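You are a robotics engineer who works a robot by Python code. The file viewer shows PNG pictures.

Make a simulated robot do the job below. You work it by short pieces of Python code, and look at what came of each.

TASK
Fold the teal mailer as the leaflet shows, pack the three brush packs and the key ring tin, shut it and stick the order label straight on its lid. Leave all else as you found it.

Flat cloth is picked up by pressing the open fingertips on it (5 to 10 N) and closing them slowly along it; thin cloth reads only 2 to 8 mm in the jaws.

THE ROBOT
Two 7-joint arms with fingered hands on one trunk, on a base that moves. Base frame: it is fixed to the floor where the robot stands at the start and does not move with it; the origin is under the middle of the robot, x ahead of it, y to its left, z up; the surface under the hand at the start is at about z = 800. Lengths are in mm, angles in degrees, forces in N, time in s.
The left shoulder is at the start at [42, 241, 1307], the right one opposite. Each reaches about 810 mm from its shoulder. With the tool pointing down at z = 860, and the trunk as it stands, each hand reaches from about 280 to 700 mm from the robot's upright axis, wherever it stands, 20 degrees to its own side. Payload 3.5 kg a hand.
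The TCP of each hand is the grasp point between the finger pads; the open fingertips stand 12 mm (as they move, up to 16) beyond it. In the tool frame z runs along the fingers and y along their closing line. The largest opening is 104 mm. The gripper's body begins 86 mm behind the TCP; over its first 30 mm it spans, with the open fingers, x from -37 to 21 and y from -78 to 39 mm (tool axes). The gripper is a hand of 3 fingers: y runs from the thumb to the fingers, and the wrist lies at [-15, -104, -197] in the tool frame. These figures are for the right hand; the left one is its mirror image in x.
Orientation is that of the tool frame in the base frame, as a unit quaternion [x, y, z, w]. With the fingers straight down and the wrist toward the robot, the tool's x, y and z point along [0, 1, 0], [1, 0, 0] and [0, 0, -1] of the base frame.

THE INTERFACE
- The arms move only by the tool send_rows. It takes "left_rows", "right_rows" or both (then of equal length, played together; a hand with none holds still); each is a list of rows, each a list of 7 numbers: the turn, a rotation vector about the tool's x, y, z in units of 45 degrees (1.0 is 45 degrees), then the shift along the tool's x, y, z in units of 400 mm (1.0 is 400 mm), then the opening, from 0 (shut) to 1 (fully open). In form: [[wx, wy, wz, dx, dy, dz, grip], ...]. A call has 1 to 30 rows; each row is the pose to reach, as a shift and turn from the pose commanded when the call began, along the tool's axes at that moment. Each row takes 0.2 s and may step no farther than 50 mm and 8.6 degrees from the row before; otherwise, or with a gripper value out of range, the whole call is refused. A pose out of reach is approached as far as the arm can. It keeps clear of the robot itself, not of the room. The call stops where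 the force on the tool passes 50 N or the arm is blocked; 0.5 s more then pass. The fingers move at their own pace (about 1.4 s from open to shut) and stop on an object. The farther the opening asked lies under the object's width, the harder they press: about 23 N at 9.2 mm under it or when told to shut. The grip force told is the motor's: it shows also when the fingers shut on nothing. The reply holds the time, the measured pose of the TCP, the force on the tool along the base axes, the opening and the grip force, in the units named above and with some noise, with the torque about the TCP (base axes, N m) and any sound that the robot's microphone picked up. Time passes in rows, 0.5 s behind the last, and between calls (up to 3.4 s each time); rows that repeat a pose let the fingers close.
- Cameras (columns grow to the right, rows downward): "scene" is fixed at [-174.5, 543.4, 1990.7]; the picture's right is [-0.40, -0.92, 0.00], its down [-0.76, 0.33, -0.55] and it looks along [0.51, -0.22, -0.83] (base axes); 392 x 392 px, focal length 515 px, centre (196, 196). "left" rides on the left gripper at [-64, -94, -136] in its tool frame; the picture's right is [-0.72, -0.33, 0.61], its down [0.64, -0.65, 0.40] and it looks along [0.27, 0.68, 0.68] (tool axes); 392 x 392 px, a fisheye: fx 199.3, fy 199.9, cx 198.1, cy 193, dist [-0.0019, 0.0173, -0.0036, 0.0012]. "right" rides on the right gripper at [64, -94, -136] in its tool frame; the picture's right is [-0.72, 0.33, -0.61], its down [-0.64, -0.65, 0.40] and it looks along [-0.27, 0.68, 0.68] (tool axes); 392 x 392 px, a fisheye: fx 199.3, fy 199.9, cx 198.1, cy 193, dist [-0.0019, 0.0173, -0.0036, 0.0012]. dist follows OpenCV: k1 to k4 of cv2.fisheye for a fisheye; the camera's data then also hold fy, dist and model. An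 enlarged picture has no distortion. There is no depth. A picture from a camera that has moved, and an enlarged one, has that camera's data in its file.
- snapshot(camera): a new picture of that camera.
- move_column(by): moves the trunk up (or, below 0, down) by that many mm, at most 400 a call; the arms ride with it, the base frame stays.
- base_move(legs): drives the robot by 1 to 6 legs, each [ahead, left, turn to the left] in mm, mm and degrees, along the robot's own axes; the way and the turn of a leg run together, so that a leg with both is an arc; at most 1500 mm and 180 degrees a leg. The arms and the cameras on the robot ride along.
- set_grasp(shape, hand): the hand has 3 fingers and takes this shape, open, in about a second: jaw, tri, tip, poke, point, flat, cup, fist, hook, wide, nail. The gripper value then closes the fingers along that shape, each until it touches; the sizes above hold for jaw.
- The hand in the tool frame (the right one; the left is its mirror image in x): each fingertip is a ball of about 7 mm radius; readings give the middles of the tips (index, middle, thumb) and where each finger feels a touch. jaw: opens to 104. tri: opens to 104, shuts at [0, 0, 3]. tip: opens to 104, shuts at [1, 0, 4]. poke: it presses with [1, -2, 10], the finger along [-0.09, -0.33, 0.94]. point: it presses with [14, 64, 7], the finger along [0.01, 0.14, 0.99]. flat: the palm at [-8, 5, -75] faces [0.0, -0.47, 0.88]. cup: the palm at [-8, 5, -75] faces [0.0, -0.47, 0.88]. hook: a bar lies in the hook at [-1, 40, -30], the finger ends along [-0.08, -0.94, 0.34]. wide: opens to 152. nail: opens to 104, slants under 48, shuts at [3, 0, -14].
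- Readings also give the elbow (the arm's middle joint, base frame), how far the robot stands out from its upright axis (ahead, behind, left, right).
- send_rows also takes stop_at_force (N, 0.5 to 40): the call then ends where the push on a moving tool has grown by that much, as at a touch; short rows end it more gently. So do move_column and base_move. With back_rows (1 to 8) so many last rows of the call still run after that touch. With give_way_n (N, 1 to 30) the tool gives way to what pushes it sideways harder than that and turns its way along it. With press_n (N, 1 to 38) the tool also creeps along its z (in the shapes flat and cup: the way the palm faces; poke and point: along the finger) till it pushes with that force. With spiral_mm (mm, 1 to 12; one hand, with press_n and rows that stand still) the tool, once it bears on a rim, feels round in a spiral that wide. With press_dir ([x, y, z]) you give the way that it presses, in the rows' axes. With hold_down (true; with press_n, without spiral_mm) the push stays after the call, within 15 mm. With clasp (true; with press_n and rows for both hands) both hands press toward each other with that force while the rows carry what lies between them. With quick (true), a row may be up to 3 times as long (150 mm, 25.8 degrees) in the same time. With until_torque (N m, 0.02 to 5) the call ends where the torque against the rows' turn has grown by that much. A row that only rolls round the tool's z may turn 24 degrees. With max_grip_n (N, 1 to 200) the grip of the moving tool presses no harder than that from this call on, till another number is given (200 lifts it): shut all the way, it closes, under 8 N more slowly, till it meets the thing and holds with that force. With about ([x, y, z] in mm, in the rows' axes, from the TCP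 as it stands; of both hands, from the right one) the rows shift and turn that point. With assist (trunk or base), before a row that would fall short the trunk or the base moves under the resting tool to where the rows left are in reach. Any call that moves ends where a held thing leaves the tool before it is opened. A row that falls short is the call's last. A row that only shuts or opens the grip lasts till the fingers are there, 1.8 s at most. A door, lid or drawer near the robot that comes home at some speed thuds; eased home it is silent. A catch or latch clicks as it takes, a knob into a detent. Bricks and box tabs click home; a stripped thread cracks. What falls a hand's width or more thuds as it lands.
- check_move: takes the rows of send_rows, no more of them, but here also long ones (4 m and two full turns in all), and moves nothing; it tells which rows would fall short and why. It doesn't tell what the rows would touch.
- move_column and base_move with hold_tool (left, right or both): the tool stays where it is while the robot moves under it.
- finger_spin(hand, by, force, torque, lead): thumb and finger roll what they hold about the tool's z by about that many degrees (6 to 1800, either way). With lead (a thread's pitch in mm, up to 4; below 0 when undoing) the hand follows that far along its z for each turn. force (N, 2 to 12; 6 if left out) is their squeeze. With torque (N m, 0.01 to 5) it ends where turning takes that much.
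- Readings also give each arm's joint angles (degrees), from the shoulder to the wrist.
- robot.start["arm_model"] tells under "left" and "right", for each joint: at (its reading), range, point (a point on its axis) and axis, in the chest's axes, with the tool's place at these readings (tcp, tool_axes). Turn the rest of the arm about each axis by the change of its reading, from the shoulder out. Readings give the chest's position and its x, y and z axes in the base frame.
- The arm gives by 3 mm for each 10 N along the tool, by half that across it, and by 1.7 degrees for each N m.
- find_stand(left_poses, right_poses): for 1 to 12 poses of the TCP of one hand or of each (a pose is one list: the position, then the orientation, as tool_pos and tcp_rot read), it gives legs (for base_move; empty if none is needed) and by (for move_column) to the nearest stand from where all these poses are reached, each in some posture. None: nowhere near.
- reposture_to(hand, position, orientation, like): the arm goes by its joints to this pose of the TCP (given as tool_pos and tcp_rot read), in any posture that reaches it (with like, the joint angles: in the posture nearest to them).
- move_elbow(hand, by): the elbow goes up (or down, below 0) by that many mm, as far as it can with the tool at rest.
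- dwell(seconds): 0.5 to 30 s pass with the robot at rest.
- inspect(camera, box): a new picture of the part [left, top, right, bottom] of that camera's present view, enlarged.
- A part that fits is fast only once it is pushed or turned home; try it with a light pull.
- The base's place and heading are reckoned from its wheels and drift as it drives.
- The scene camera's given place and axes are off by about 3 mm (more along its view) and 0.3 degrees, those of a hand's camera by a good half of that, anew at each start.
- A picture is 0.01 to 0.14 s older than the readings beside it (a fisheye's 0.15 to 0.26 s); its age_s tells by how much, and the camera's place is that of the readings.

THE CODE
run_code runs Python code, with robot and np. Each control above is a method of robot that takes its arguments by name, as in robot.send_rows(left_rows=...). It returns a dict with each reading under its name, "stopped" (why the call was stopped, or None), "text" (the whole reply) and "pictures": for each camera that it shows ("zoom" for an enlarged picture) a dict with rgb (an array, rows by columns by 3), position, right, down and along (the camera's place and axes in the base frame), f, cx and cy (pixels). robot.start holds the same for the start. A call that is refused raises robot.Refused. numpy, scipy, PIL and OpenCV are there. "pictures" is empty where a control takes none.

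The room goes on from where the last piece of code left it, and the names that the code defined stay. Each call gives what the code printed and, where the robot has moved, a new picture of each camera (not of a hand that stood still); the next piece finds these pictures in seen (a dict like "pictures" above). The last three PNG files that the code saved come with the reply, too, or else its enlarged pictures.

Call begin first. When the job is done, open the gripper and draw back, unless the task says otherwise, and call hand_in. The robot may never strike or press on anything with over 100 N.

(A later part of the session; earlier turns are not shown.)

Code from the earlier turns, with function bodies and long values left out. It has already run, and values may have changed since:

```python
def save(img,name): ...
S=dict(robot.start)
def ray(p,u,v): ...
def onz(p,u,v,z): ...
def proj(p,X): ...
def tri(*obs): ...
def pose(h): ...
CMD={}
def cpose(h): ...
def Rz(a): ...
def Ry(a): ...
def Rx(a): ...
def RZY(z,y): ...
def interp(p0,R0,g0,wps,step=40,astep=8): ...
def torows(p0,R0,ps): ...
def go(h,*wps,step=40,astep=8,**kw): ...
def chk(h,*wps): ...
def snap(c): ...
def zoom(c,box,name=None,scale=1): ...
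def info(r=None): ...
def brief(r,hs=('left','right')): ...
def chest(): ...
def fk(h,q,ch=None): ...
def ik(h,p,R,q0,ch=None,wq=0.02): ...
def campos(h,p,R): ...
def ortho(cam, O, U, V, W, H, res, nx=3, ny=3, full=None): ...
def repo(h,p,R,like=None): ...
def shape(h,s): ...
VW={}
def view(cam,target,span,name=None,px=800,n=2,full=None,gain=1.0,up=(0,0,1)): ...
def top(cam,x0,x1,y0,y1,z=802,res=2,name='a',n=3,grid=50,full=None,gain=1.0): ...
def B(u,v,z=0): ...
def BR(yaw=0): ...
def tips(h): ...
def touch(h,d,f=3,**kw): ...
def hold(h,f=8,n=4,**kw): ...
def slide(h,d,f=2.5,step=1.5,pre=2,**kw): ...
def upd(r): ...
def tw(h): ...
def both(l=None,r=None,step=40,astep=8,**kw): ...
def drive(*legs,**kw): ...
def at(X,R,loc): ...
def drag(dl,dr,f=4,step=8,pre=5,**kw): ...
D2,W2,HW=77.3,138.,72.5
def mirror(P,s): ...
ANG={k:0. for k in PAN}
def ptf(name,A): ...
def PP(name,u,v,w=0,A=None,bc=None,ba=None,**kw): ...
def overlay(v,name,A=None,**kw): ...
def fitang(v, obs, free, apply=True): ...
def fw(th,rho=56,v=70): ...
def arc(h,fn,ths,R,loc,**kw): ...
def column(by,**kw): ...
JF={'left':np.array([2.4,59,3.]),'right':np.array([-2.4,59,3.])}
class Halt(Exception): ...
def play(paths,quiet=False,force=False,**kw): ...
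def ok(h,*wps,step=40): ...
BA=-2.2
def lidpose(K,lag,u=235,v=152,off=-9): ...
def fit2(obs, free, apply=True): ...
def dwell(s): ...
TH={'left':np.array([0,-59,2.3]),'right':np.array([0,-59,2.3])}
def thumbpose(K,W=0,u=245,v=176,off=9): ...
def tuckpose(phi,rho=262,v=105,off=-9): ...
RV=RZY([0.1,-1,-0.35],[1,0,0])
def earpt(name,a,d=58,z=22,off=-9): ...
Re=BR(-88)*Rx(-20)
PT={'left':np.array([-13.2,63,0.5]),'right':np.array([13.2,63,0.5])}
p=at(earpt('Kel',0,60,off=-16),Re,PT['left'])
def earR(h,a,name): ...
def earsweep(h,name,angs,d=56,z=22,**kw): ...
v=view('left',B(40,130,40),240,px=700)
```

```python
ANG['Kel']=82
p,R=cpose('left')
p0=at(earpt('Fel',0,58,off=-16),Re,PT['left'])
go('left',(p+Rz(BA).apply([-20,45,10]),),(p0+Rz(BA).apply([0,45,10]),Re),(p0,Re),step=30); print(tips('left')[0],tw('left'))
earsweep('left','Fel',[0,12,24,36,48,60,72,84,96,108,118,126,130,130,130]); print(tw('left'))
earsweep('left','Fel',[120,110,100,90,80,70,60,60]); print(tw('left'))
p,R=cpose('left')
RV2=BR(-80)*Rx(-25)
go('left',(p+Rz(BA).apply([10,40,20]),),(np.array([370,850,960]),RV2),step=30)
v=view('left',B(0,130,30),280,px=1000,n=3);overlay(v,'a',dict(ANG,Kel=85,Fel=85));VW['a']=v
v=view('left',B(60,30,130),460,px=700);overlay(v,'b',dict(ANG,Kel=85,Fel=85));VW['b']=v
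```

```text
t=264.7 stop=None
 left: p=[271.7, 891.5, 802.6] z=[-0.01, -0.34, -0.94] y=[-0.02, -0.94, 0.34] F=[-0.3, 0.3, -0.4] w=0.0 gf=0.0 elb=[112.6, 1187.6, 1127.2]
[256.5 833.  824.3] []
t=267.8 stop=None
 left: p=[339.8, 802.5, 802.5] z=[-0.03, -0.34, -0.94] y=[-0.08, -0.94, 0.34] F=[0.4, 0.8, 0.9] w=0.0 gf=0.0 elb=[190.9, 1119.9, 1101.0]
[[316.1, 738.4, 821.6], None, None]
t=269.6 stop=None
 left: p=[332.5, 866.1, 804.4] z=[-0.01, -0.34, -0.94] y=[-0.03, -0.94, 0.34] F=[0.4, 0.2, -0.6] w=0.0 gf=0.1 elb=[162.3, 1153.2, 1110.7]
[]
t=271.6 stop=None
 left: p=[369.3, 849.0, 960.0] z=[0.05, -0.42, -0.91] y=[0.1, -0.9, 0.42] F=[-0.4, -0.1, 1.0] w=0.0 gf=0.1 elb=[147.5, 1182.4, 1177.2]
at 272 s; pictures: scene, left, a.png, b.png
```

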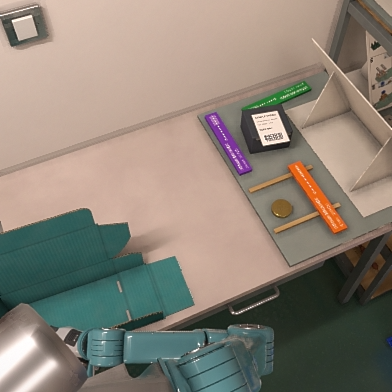

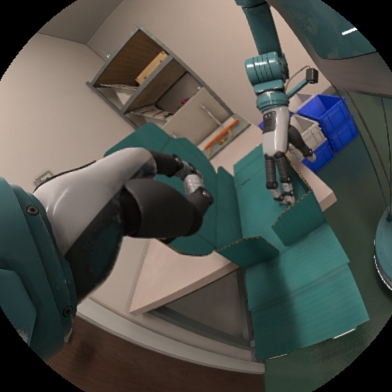

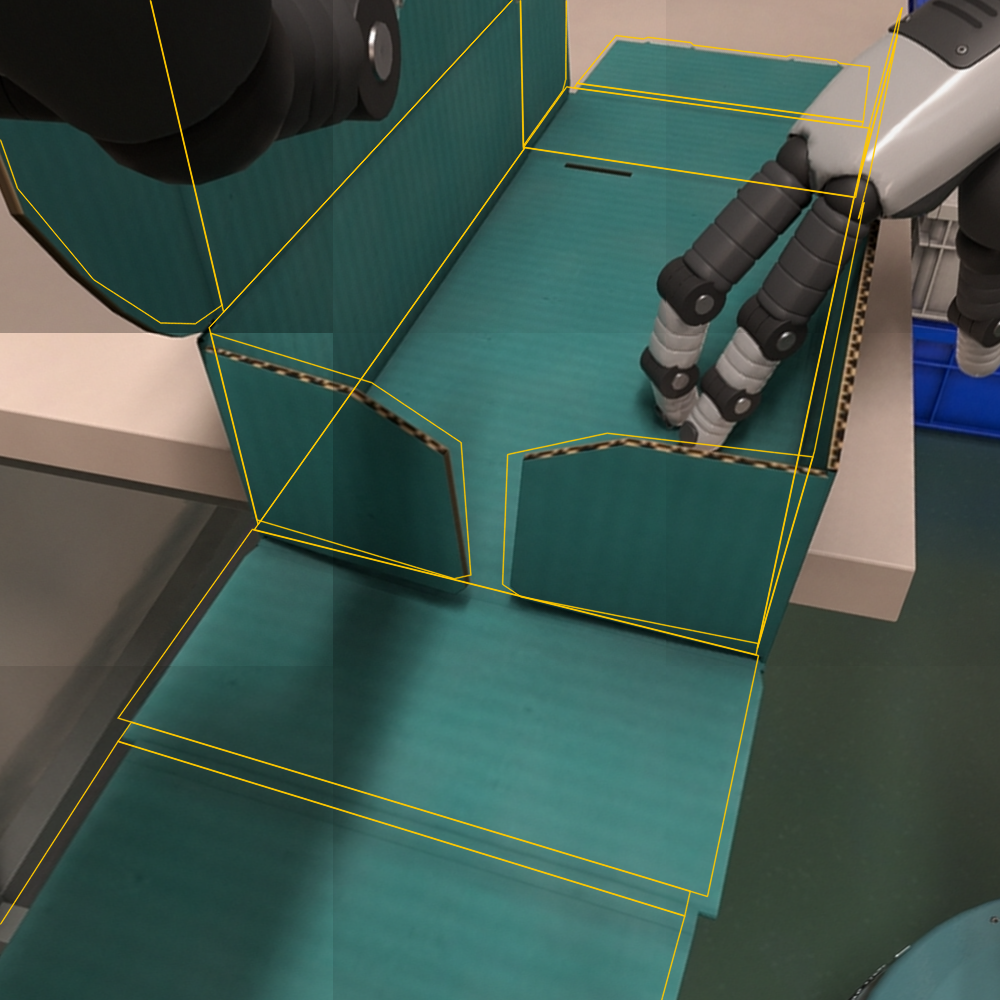

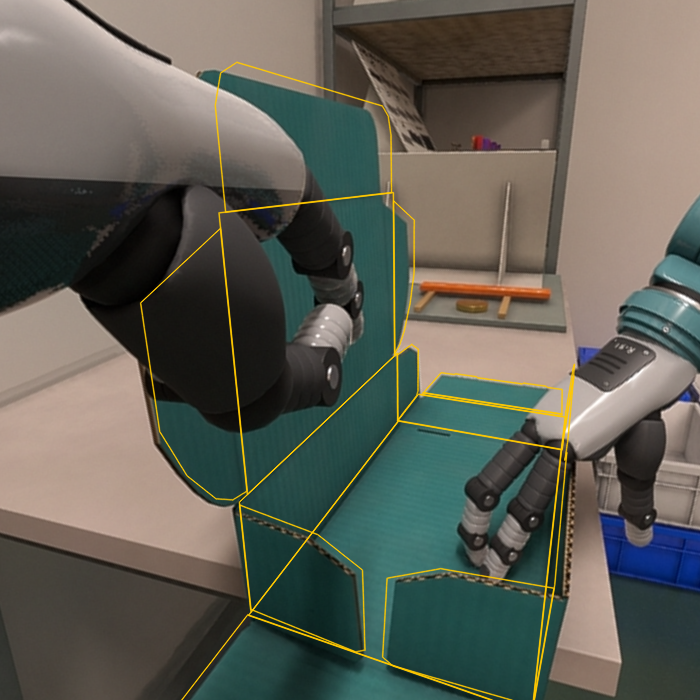

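```python
ANG['Fel']=85
fit2({'a':[('base',56.5,-132.3,566,165),('base',24.5,-132.3,631,174),('Ir',71,-290.5,616,42),('Ol',-78,212.5,717,915),('Ol',78,212.5,122,733),('K',149.8,135.5,200,340),
('Kel',144.5,184,357,392),('Kel',132,208.5,447,452),('Kel',83,208.5,466,575),('Fel',-144.5,184,622,440),('Fel',-132,208.5,524,460),('Fel',-83,208.5,511,588),('F',-149.8,135.5,833,468)],
'b':[('L',299.5,-127.7,383,195)]},['x','y','a','K','L','F','Kel','Fel'])
overlay(VW['a'],'a')
```

```text
{'x': 340.2, 'y': 637.8, 'a': -3.2, 'K': 84.6, 'L': 1.2, 'F': 86.6, 'Kel': 82.8, 'Fel': 86.2} res [0.6 0.7 0.7 0.4 0.2 0.6 0.9 1.3 2.5 0.5 0.6 0.3 0.2 0.1] cam [-0.  -0.1 -0.   0.   0.   1.3]
at 272 s; pictures: a.png
```

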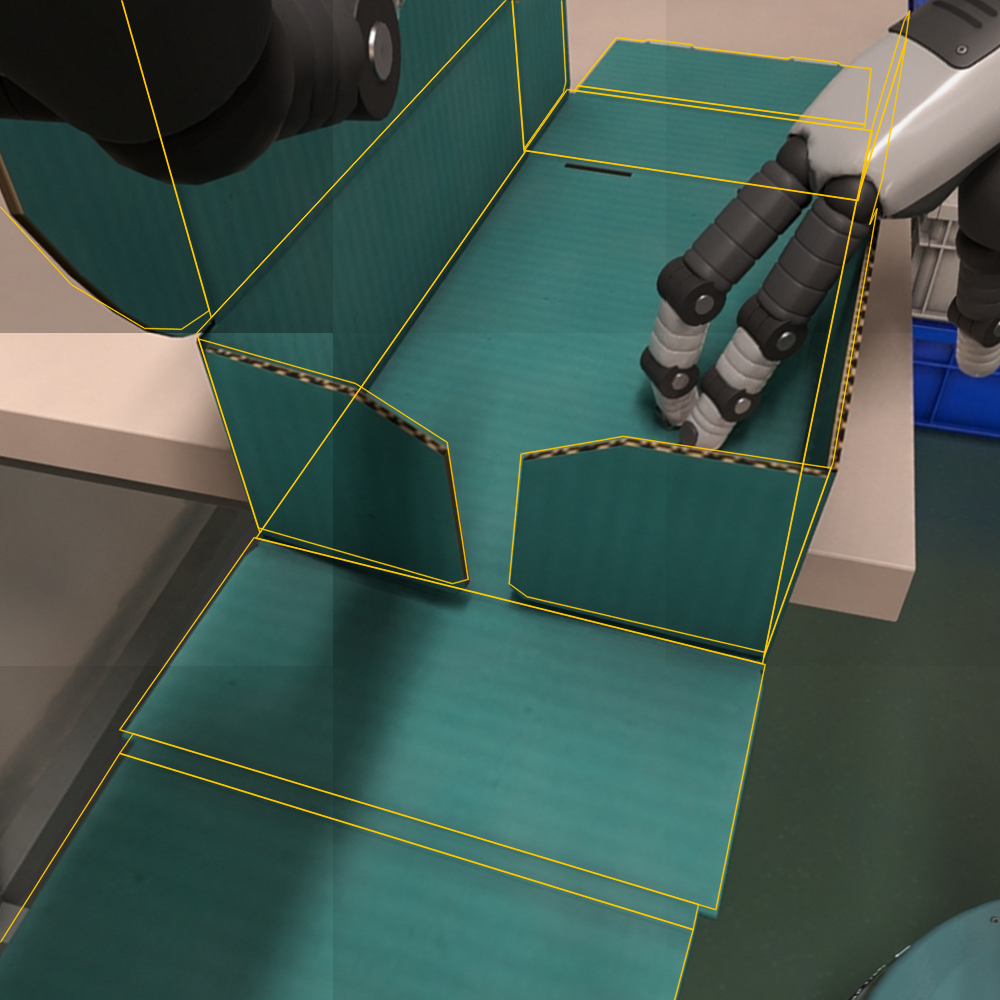

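```python
pr,Rr=cpose('right')
go('right',(pr+[0,0,25],),(pr+[3,0,50],),(pr+[5,-5,90],),(np.array([290,480,920]),BR(55)),step=25)
shape('right','point')
go('left',(np.array([290,840,950]),BR(-45)),quiet=True); shape('left','jaw')
print(tips('left'),tips('right'))
drive([-10,-100,0]); info()
v=view('right',B(0,-100,30),400,px=1000,n=3);overlay(v,'a');VW['a']=v
v=view('left',B(0,0,30),400,px=1000,n=3);overlay(v,'b');VW['b']=v
```

```text
t=274.4 stop=None
 right: p=[292.1, 479.7, 911.2] z=[-0.05, -0.03, -1.0] y=[0.62, 0.79, -0.06] F=[-0.2, 0.3, -0.4] w=101.6 gf=0.1 elb=[68.7, 183.9, 1094.5]
right point [[14.6, 65.5, -1.4], [-10.1, -7.7, -50.8], [19.5, 33.0, -27.2]] 0.1
left jaw [[-6.8, 59.3, 3.2], [11.2, 54.5, 3.9], [-1.6, -54.2, 4.6]] 96.1
[[324.5 790.3 947.2]
 [334.8 805.8 946.6]
 [253.2 878.7 945.6]] [[319.1 537.8 907.5]
 [298.4 471.1 967.7]
 [299.2 516.3 935.2]]
t=282.0 stop=None
 left: p=[279.5, 740.9, 951.1] z=[0.0, -0.0, -1.0] y=[0.66, -0.75, 0.0] F=[-0.6, -0.4, 0.0] w=95.9 gf=0.1 elb=[53.3, 930.4, 947.9]
 right: p=[282.4, 380.9, 910.8] z=[-0.05, -0.04, -1.0] y=[0.61, 0.79, -0.06] F=[-0.5, 0.4, 0.1] w=95.8 gf=0.0 elb=[56.4, 84.0, 1095.8]
[-79.9, 591.9, -0.3]
    left_joint angles: [15.7, 21.2, -10.0, 140.1, -136.5, 103.6, 172.2]
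    left_elbow: [53.3, 930.4, 947.9]
    right_joint angles: [30.6, 63.5, -40.1, 131.9, 62.9, -62.9, 3.0]
    right_elbow: [56.4, 84.0, 1095.8]
    trunk travel left (down, up): [-320.0, 434.0]
    robot x, y, heading: [-79.9, 591.9, -0.3]
    stands out: [425.0, 240.0, 408.0, 575.0]
    chest position: [-41.0, 588.7, 1225.2]
at 284 s; pictures: scene, right, left, a.png, b.png
```

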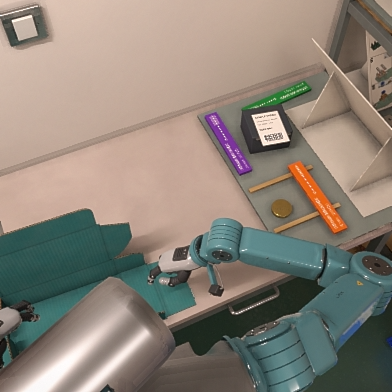

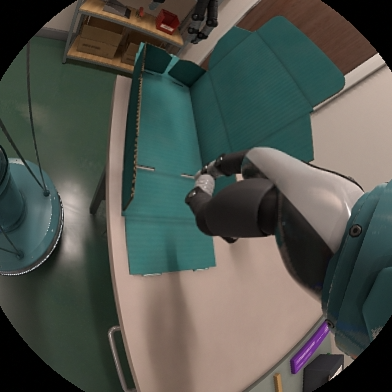

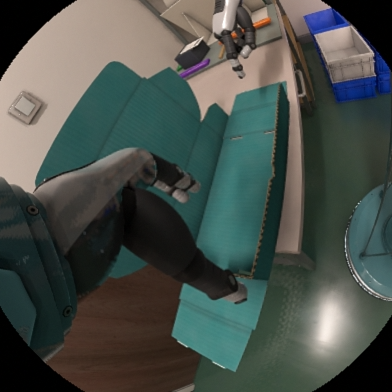

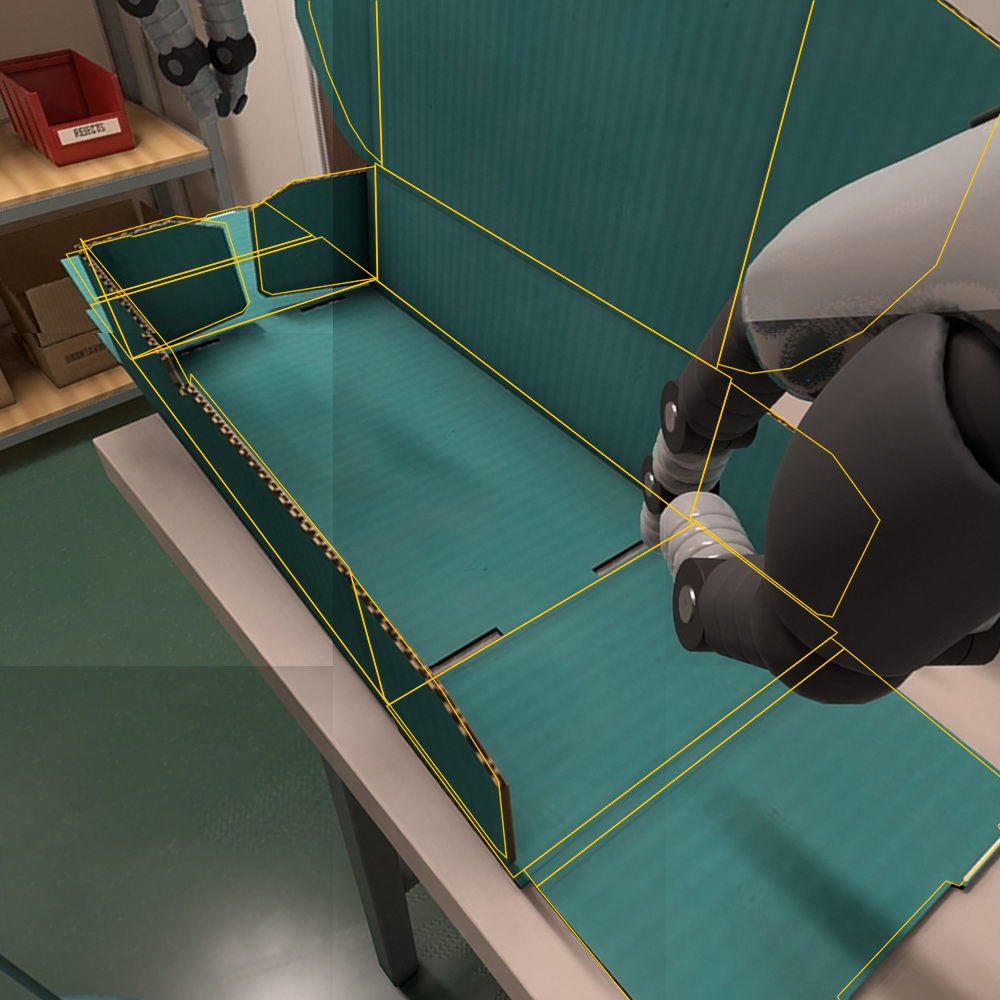

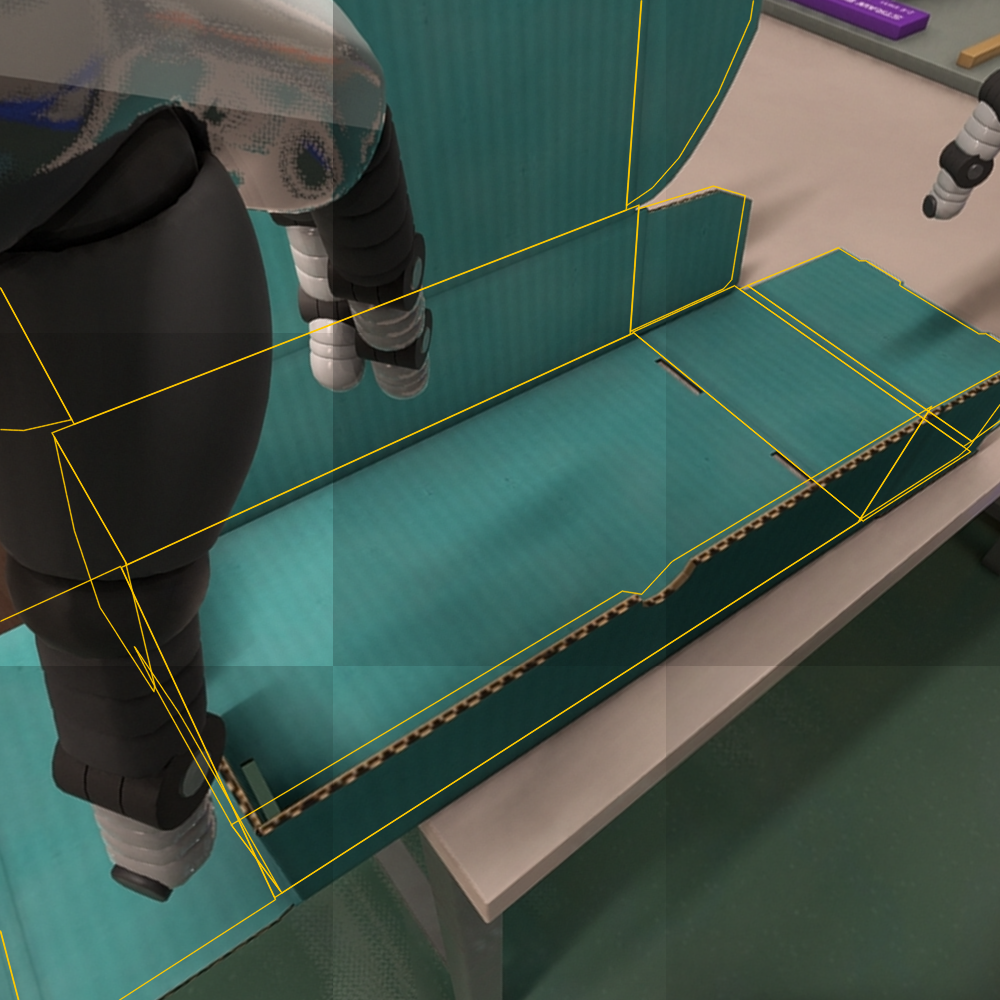

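```python
BC=np.array([338.5,635.5])
def sync(h):
    if CMD.get(h) is not None:
        p,R=pose(h)
        if np.linalg.norm(S[h+'_wrist_force'])<2 and (np.linalg.norm(p-CMD[h][0])>2.5 or np.degrees((R.inv()*CMD[h][1]).magnitude())>1.2): CMD[h]=None
def cpose(h):
    sync(h); return CMD[h] if CMD.get(h) is not None else pose(h)
R=BR(-85)
go('left',(B(-12,20,130),R),(B(-12,20,18),R),step=30)
hold('left',14,n=8); print(tips('left'),S['left_joint angles'])
Re=earR('right',0,'Ker')
p=at(earpt('Ker',0,58,off=-16),Re,PT['right'])
print(ok('right',(p+[0,-45,100],Re),(p+[0,-45,20],Re),(p,Re)))
go('right',(np.array([330,340,910]),Re),(p+Rz(BA).apply([0,-45,90]),Re),(p+Rz(BA).apply([0,-45,15]),Re),(p,Re),step=30); print(tips('right'),S['right_joint angles'])
v=view('right',B(60,-170,40),240,px=700);overlay(v,'a');VW['a']=v
```

```text
t=288.9 stop=None
 left: p=[327.9, 656.4, 816.5] z=[0.0, 0.0, -1.0] y=[0.03, -1.0, 0.0] F=[-0.2, -0.3, 0.6] w=95.9 gf=0.0 elb=[98.8, 896.5, 955.5]
t=290.7 stop=None
 left: p=[328.4, 655.7, 812.6] z=[0.01, -0.03, -1.0] y=[0.03, -1.0, 0.03] F=[0.2, 3.9, 14.7] w=95.8 gf=0.0 elb=[100.0, 897.0, 953.9]
[[323.6 596.1 810.9]
 [341.8 597.9 810.4]
 [326.  716.3 809.8]] [25.0, 16.1, -28.3, 98.2, -125.0, 83.7, 125.7]
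ok
t=295.3 stop=None
 right: p=[433.1, 375.4, 801.8] z=[0.03, 0.34, -0.94] y=[0.09, 0.93, 0.34] F=[0.0, 0.0, -0.1] w=95.8 gf=0.1 elb=[168.1, 206.0, 1033.8]
[[424.5 434.9 823.7]
 [440.5 348.9 852.8]
 [418.1 397.5 837.3]] [47.0, 31.1, -40.5, 50.4, 107.0, -74.1, -95.5]
at 296 s; pictures: scene, right, left, a.png
```

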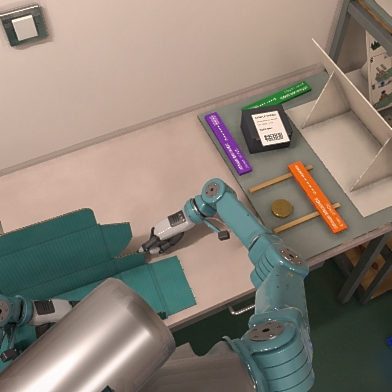

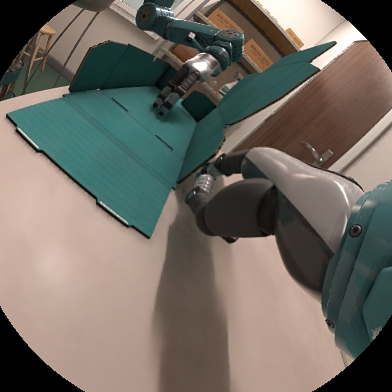

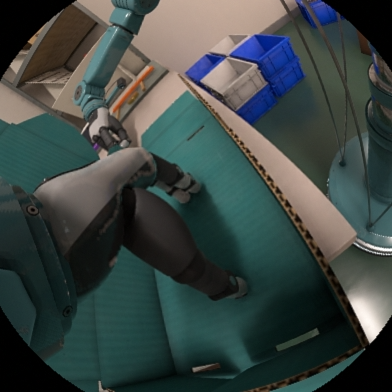

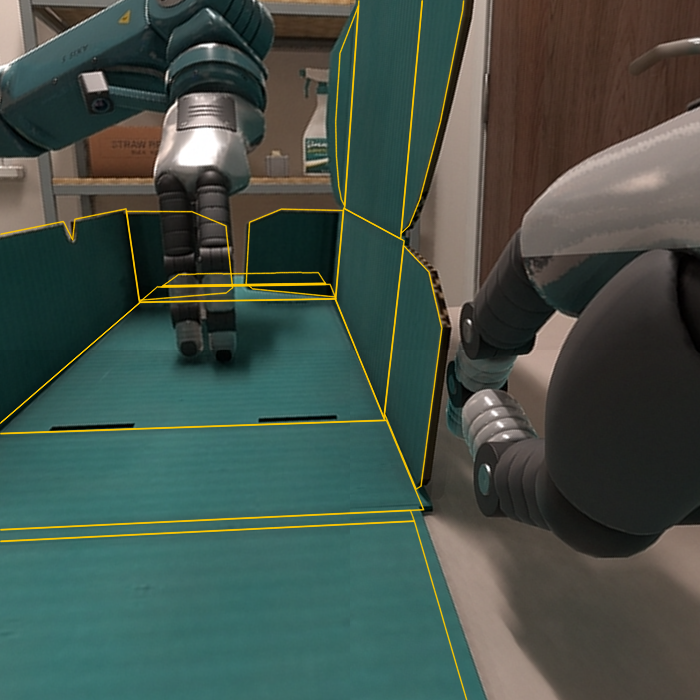

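```python
earsweep('right','Ker',[0,12,24,36,48,60,72,84,96,108,118,126,130,130,130],z=20); print(tw('right'))
earsweep('right','Ker',[120,110,100,90,80,70,60,60],z=20,quiet=True)
p,R=cpose('right')
p0=at(earpt('Fer',0,58,off=-16),Re,PT['right'])
go('right',(p+Rz(BA).apply([-20,-45,10]),),(p0+Rz(BA).apply([0,-45,10]),Re),(p0,Re),step=30); print(tips('right')[0],tw('right'))
earsweep('right','Fer',[0,12,24,36,48,60,72,84,96,108,118,126,130,130,130],z=20); print(tw('right'))
earsweep('right','Fer',[120,110,100,90,80,70,60,60],z=20,quiet=True)
p,R=cpose('right')
go('right',(p+Rz(BA).apply([10,-40,20]),),(np.array([350,420,950]),BR(80)*Rx(-25)),step=30)
ANG.update(Ker=85,Fer=85)
v=view('right',B(0,-130,30),280,px=1000,n=3);overlay(v,'a');VW['a']=v
```

```text
t=300.8 stop=None
 right: p=[355.3, 467.3, 803.7] z=[0.11, 0.32, -0.94] y=[0.3, 0.89, 0.34] F=[-1.2, -1.1, 0.7] w=95.8 gf=0.1 elb=[80.8, 164.3, 1004.7]
[[367.4, 533.7, 822.3], None, None]
t=304.6 stop=None
 right: p=[240.9, 388.3, 800.2] z=[0.04, 0.34, -0.94] y=[0.09, 0.94, 0.34] F=[-0.9, 0.0, 0.4] w=95.8 gf=0.1 elb=[8.2, 97.9, 1048.9]
[232.8 449.  821.1] []
t=308.0 stop=None
 right: p=[313.4, 471.2, 801.7] z=[0.01, 0.35, -0.94] y=[0.02, 0.94, 0.35] F=[1.1, -0.9, -0.2] w=95.8 gf=0.1 elb=[85.4, 167.6, 1004.1]
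[[297.5, 536.9, 820.5], None, None]
t=312.0 stop=None
 right: p=[348.5, 420.6, 950.2] z=[0.1, 0.41, -0.91] y=[0.21, 0.88, 0.42] F=[-0.3, -0.5, -0.8] w=0.0 gf=0.0 elb=[77.8, 105.4, 1066.8]
at 313 s; pictures: scene, right, a.png
```

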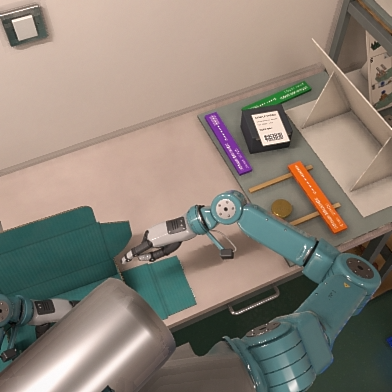

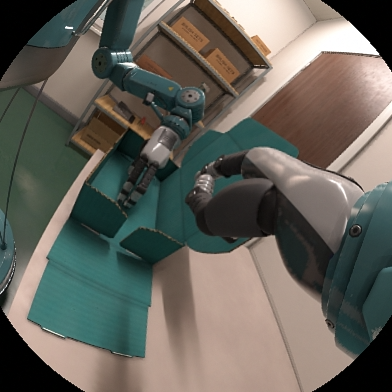

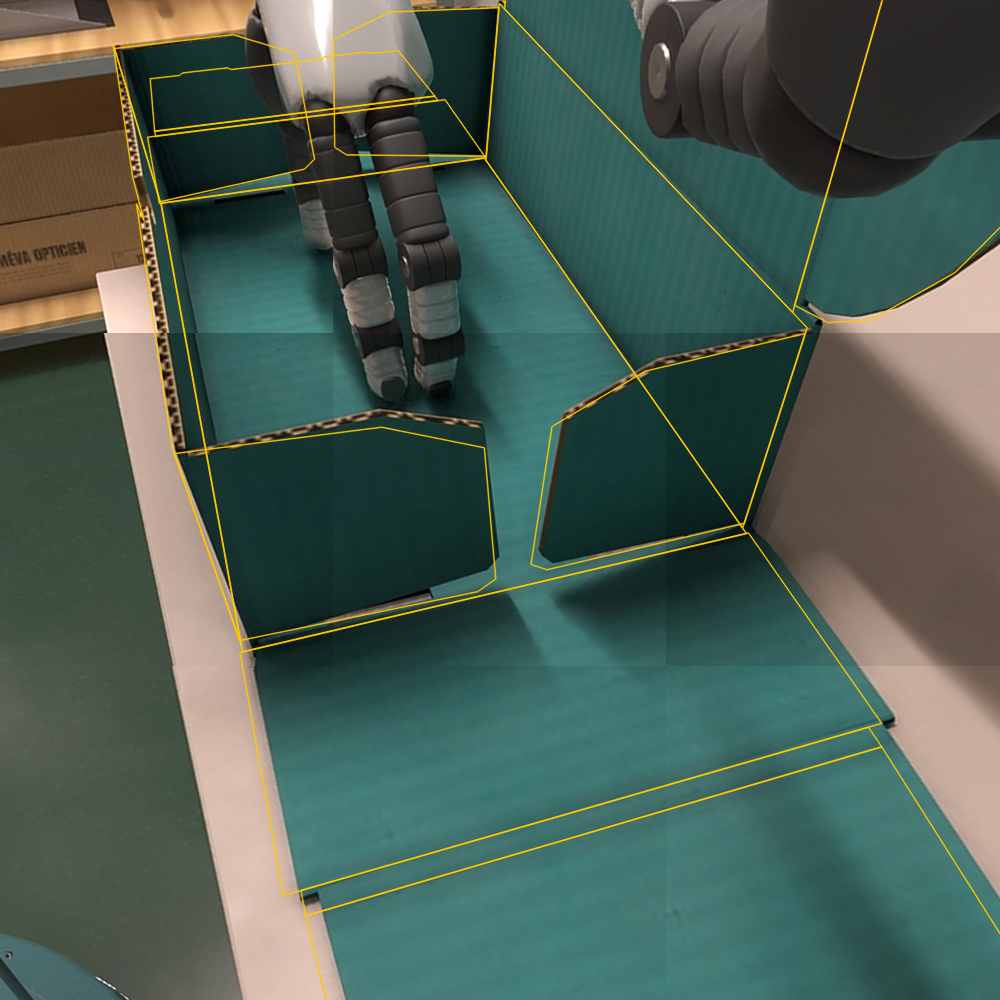

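```python
fit2({'a':[('base',-24.5,132.3,284,192),('base',-56.5,132.3,215,200),('Or',-78,-212.5,302,895),('Or',78,-212.5,892,717),('Ir',-74,-218.8,322,912),('K',149.8,-135.5,817,322),
('Ker',144.5,-184,657,361),('Ker',132,-208.5,566,416),('Ker',83,-208.5,541,548),('Fer',-144.5,-184,379,413),('Fer',-132,-208.5,483,425),('Fer',-83,-208.5,497,557),('F',-149.8,-135.5,181,450),('F',-149.8,135.5,120,48)]},['x','y','a','K','F','Ker','Fer'])
v=view('left',B(0,-130,30),220,px=700);overlay(v,'b');VW['b']=v
```

```text
{'x': 340.2, 'y': 636.0, 'a': -3.1, 'K': 83.3, 'F': 85.7, 'Ker': 86.8, 'Fer': 90.8} res [0.3 1.1 1.1 0.2 0.2 1.1 0.2 0.9 1.3 1.2 0.1 0.7 0.3 1.4] cam [-0.   0.4 -0.  -0.   0.   1.1]
at 315 s; pictures: b.png
```

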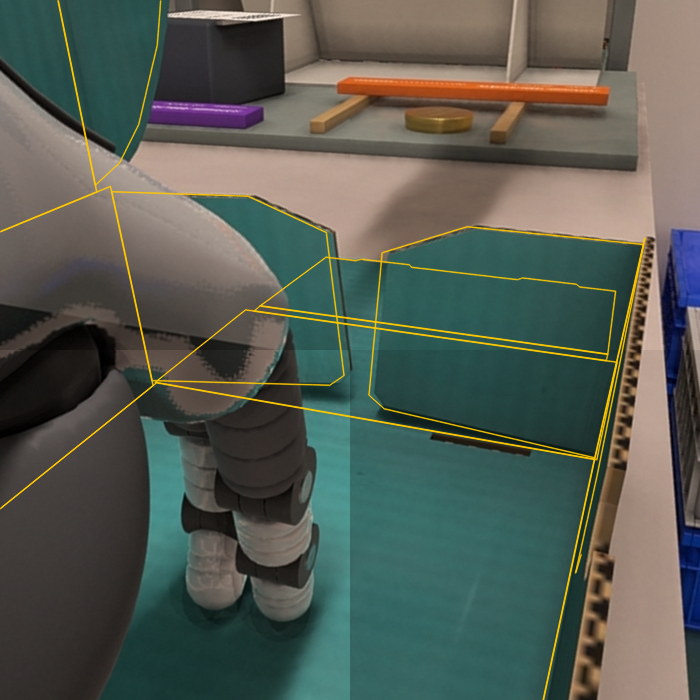

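```python
def tuckpose(h,phi,rho=262,v=105,off=-9):
    s=1 if h=='left' else -1
    X=PP('T',D2+rho,s*v,off,K=phi,L=0,T=0); ph=min(phi,95)
    az=-88*s+BA
    n=Rz(BA).apply([np.sin(np.radians(ph)),0,-np.cos(np.radians(ph))])
    R=RZY([np.cos(np.radians(az)),np.sin(np.radians(az)),0],n)
    return at(X,R,JF[h]),R
p,R=cpose('right'); go('right',(p+[0,-50,30],),quiet=True); shape('right','jaw')
p0,R0=tuckpose('right',78)
print(ok('right',(p0+Rz(BA).apply([0,-120,0]),R0),(p0,R0),tuckpose('right',93)))
go('right',(p0+Rz(BA).apply([0,-120,0]),R0),(p0,R0)); print(tips('right'),tw('right'),S['right_joint angles'])
go('right',*[tuckpose('right',a) for a in(82,85,88,90,92,93,93,93)],step=12)
v=view('right',B(60,0,130),460,px=700);overlay(v,'a',dict(ANG,K=93,L=0));VW['a']=v
go('right',*[tuckpose('right',a) for a in(92,91,90,89,88,86,84,82,80)],step=12,quiet=True)
p,R=cpose('right'); go('right',(p+Rz(BA).apply([0,-120,0]),),(np.array([330,400,930]),RZY([0.05,1,-0.35],[1,0,0])))
v=view('right',B(40,0,100),460,px=1000,n=3);overlay(v,'b',dict(ANG,K=88,L=0));VW['b']=v
```

```text
right jaw [[5.9, 57.0, 2.9], [-10.9, 49.1, 5.3], [2.2, -54.0, 3.0]] 94.5
ok
t=323.0 stop=None
 right: p=[417.8, 526.3, 1072.6] z=[0.08, 1.0, 0.01] y=[0.98, -0.08, -0.21] F=[1.5, 0.0, -0.2] w=102.9 gf=0.1 elb=[146.7, 109.1, 1146.6]
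[[ 474.8  524.4 1066.7]
 [ 473.4  526.  1049.8]
 [ 359.9  533.3 1085. ]] [] [71.8, 56.5, -89.8, 117.1, 140.4, 14.3, 29.8]
t=325.7 stop=None
 right: p=[346.8, 528.0, 1063.0] z=[0.08, 1.0, 0.0] y=[1.0, -0.08, 0.05] F=[0.1, -0.1, 0.4] w=102.9 gf=0.0 elb=[106.8, 99.1, 1111.6]
t=330.7 stop=None
 right: p=[329.2, 398.8, 930.6] z=[0.04, 0.94, -0.33] y=[1.0, -0.04, 0.01] F=[0.7, -0.8, 0.5] w=103.7 gf=0.1 elb=[-27.3, 95.5, 1054.2]
at 331 s; pictures: scene, right, a.png, b.png
```

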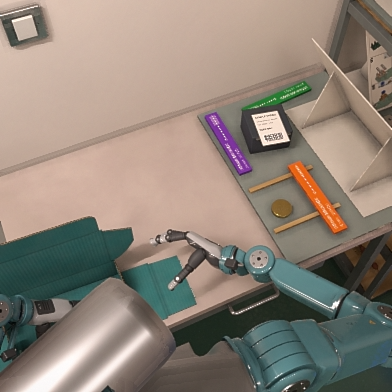

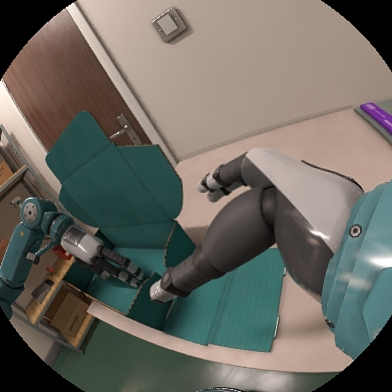

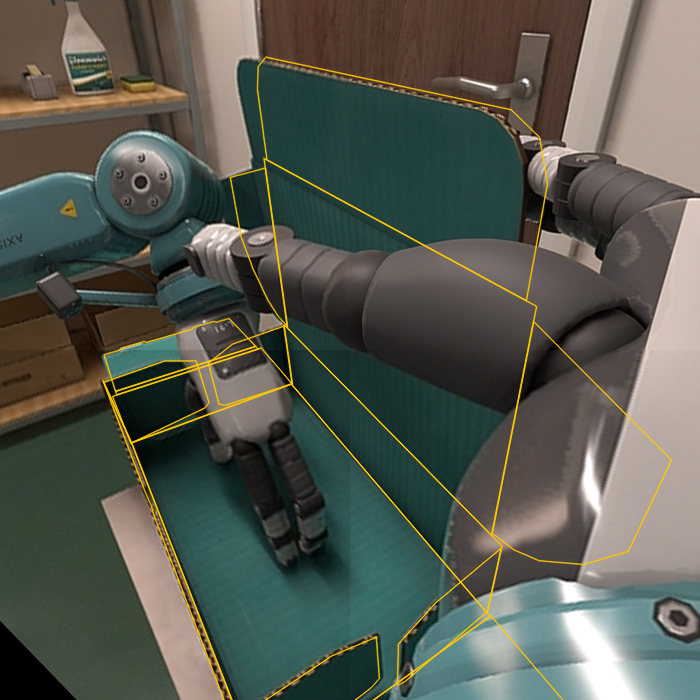

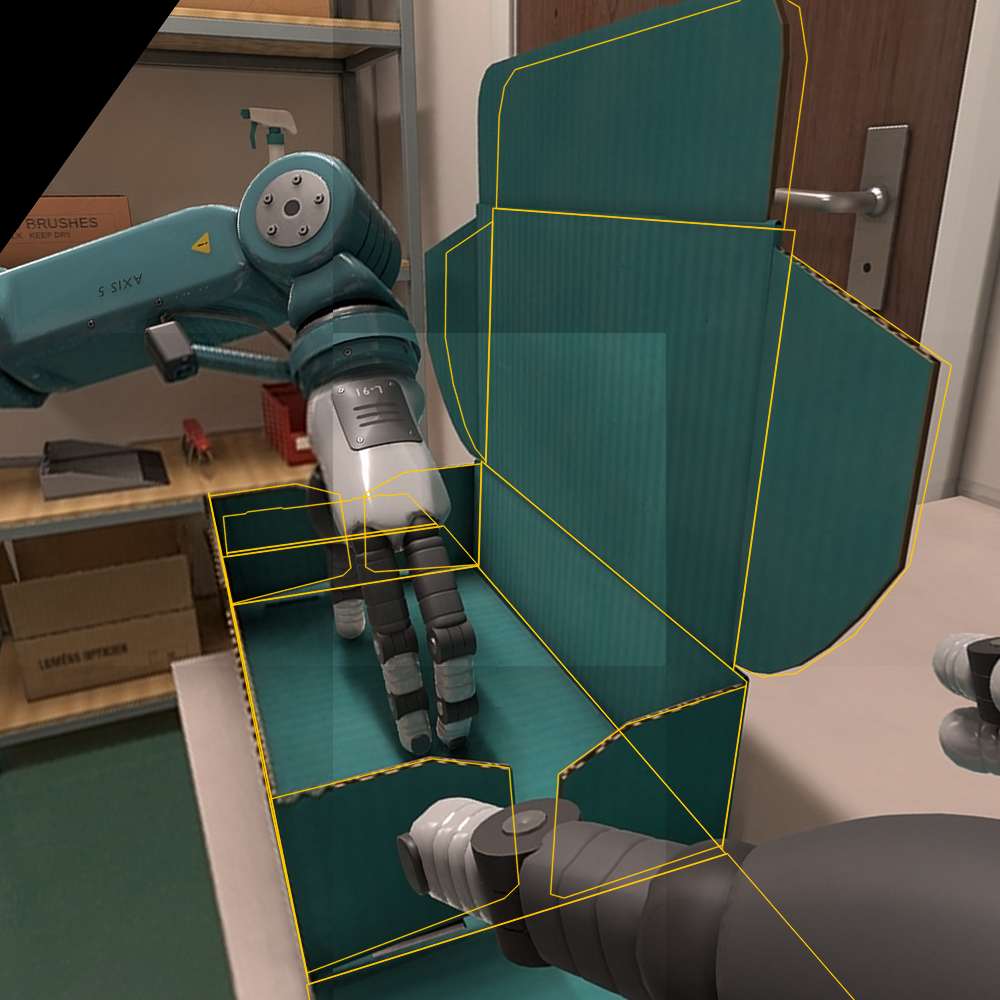

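```python
ANG.update(K=88,L=2)
Rn=Rz(BA)*RZY([0,0.45,-0.87],[1,0,0])
def fn(th): return at(PP('F',-D2-60,-100,-10,F=th),Rn,TH['right'])
go('right',(fn(76)+[0,-40,70],Rn),(fn(76),Rn),step=30); print(tips('right'))
go('right',(fn(86),),(fn(92),),(fn(96),),(fn(96),),step=4); print(tw('right'))
v=view('right',B(-60,0,40),300,px=700);overlay(v,'a',dict(ANG,F=94));VW['a']=v
go('right',(fn(80),),step=4,quiet=True); go('right',(fn(80)+[0,-40,80],),quiet=True)
v=view('right',B(-60,-40,40),300,px=700);overlay(v,'b',dict(ANG,F=89));VW['b']=v
v=view('left',B(-50,-130,30),200,px=700);overlay(v,'c',dict(ANG,F=89));VW['c']=v
```

```text
t=336.1 stop=None
 right: p=[290.1, 536.9, 860.0] z=[0.01, 0.46, -0.89] y=[1.0, -0.04, -0.01] F=[0.0, -0.4, -0.6] w=103.7 gf=0.0 elb=[14.1, 231.9, 947.0]
[[348.7 541.1 859.7]
 [348.5 526.4 850.8]
 [230.6 540.7 858.6]]
t=338.2 stop=None
 right: p=[311.5, 534.9, 865.4] z=[0.02, 0.46, -0.89] y=[1.0, -0.05, -0.0] F=[-2.9, 0.4, 0.5] w=99.0 gf=0.1 elb=[29.4, 232.6, 945.0]
[None, None, [259.8, 533.4, 874.8]]
at 342 s; pictures: scene, right, a.png, b.png, c.png
```

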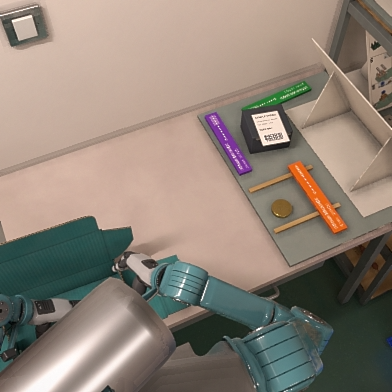

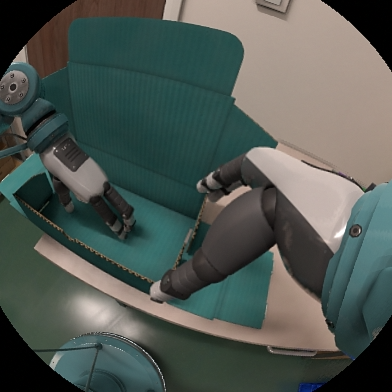

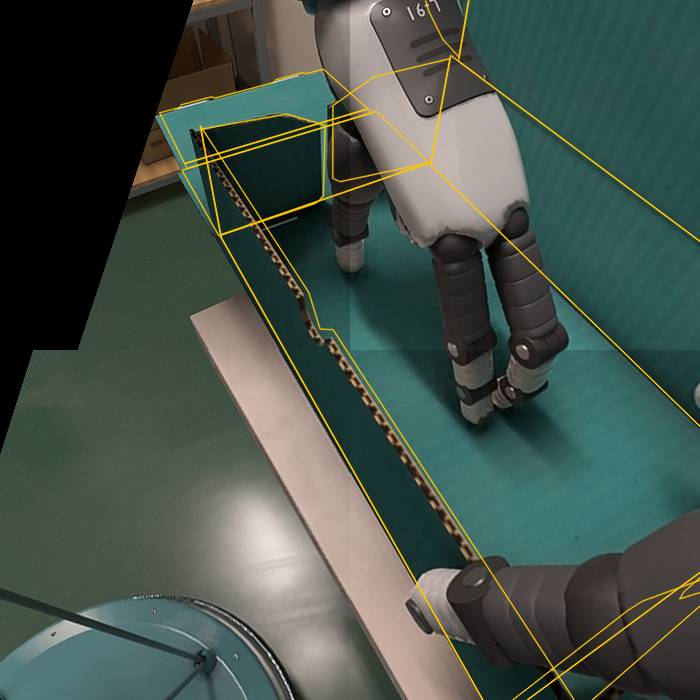

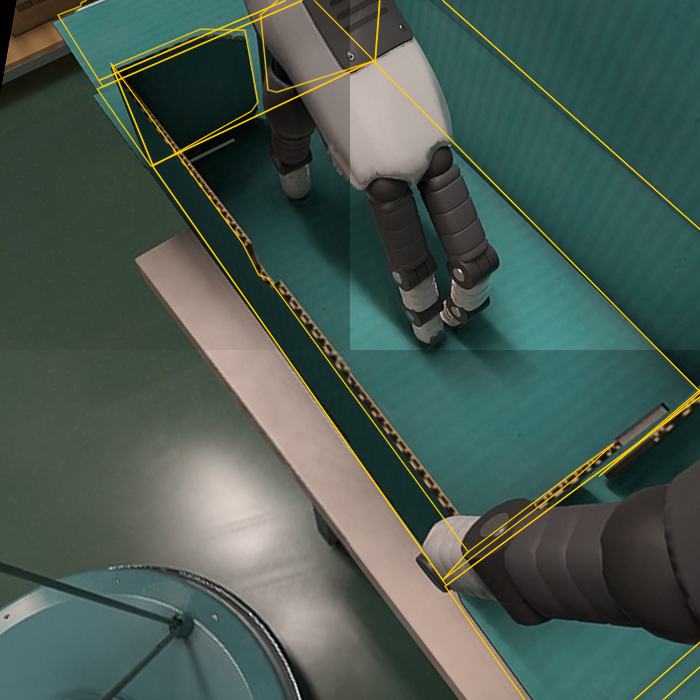

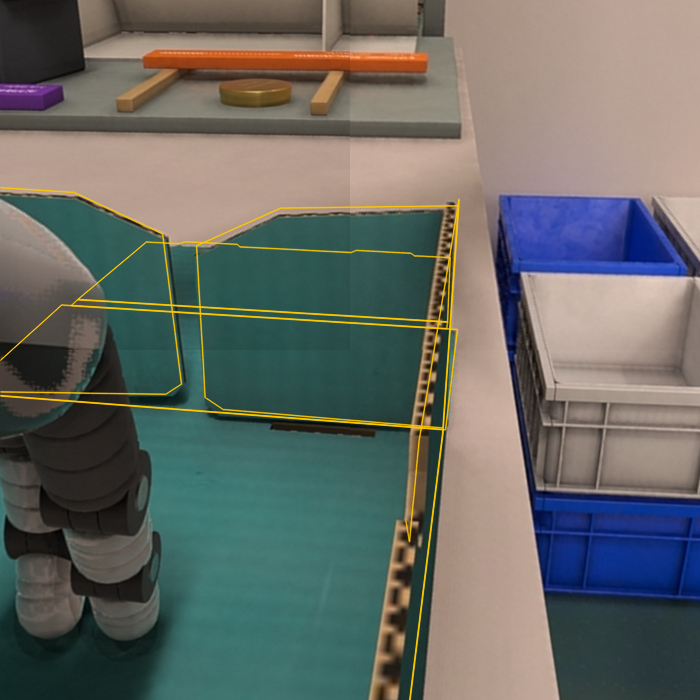

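```python
ANG.update(F=90)
pl,Rl=cpose('left')
go('left',(pl+[0,0,30],),(pl+[0,0,100],),(pl+[-10,120,125],BR(-80)*Rx(-10)),step=30)
pr,Rr=cpose('right'); go('right',(np.array([300,430,940]),BR(70)),quiet=True)
drive([10,100,0])
q=ik('left',np.array([400,960,900.]),RV,[13,47,-40,115,10,-4,127])[0];print(q,S['left_joint angles'])
go('left',(np.array([370,930,920.]),RV)); print(S['left_joint angles'])
v=view('left',B(20,130,70),340,px=1000,n=3);overlay(v,'a');VW['a']=v
v=view('right',B(0,30,40),400,px=1000,n=3);overlay(v,'b');VW['b']=v
```

```text
t=346.5 stop=None
 left: p=[317.0, 774.6, 933.8] z=[0.01, -0.15, -0.99] y=[0.12, -0.98, 0.15] F=[0.6, -0.4, -0.1] w=95.2 gf=0.0 elb=[80.5, 970.3, 977.3]
t=350.5 stop=None
 left: p=[329.5, 876.0, 932.4] z=[0.01, -0.15, -0.99] y=[0.12, -0.98, 0.15] F=[-0.9, -0.2, -0.5] w=95.2 gf=0.1 elb=[89.4, 1073.5, 977.0]
 right: p=[313.1, 533.9, 939.6] z=[0.0, 0.0, -1.0] y=[0.4, 0.92, 0.0] F=[-0.1, 0.2, 0.0] w=98.1 gf=0.0 elb=[113.5, 223.3, 1062.4]
[-72.1, 689.2, -0.2]
[ 20.2  66.2 -46.5  90.   -1.   28.2 131.4] [22.8, 29.1, -5.1, 113.4, -103.0, 97.6, 131.0]
t=355.8 stop=None
 left: p=[369.8, 929.1, 919.2] z=[0.09, -0.94, -0.33] y=[1.0, 0.09, 0.03] F=[-0.6, -0.6, 0.2] w=95.2 gf=0.1 elb=[17.0, 1201.5, 1089.4]
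[4.5, 66.6, -30.2, 103.5, -11.6, 20.1, 139.1]
at 358 s; pictures: scene, right, left, a.png, b.png
```

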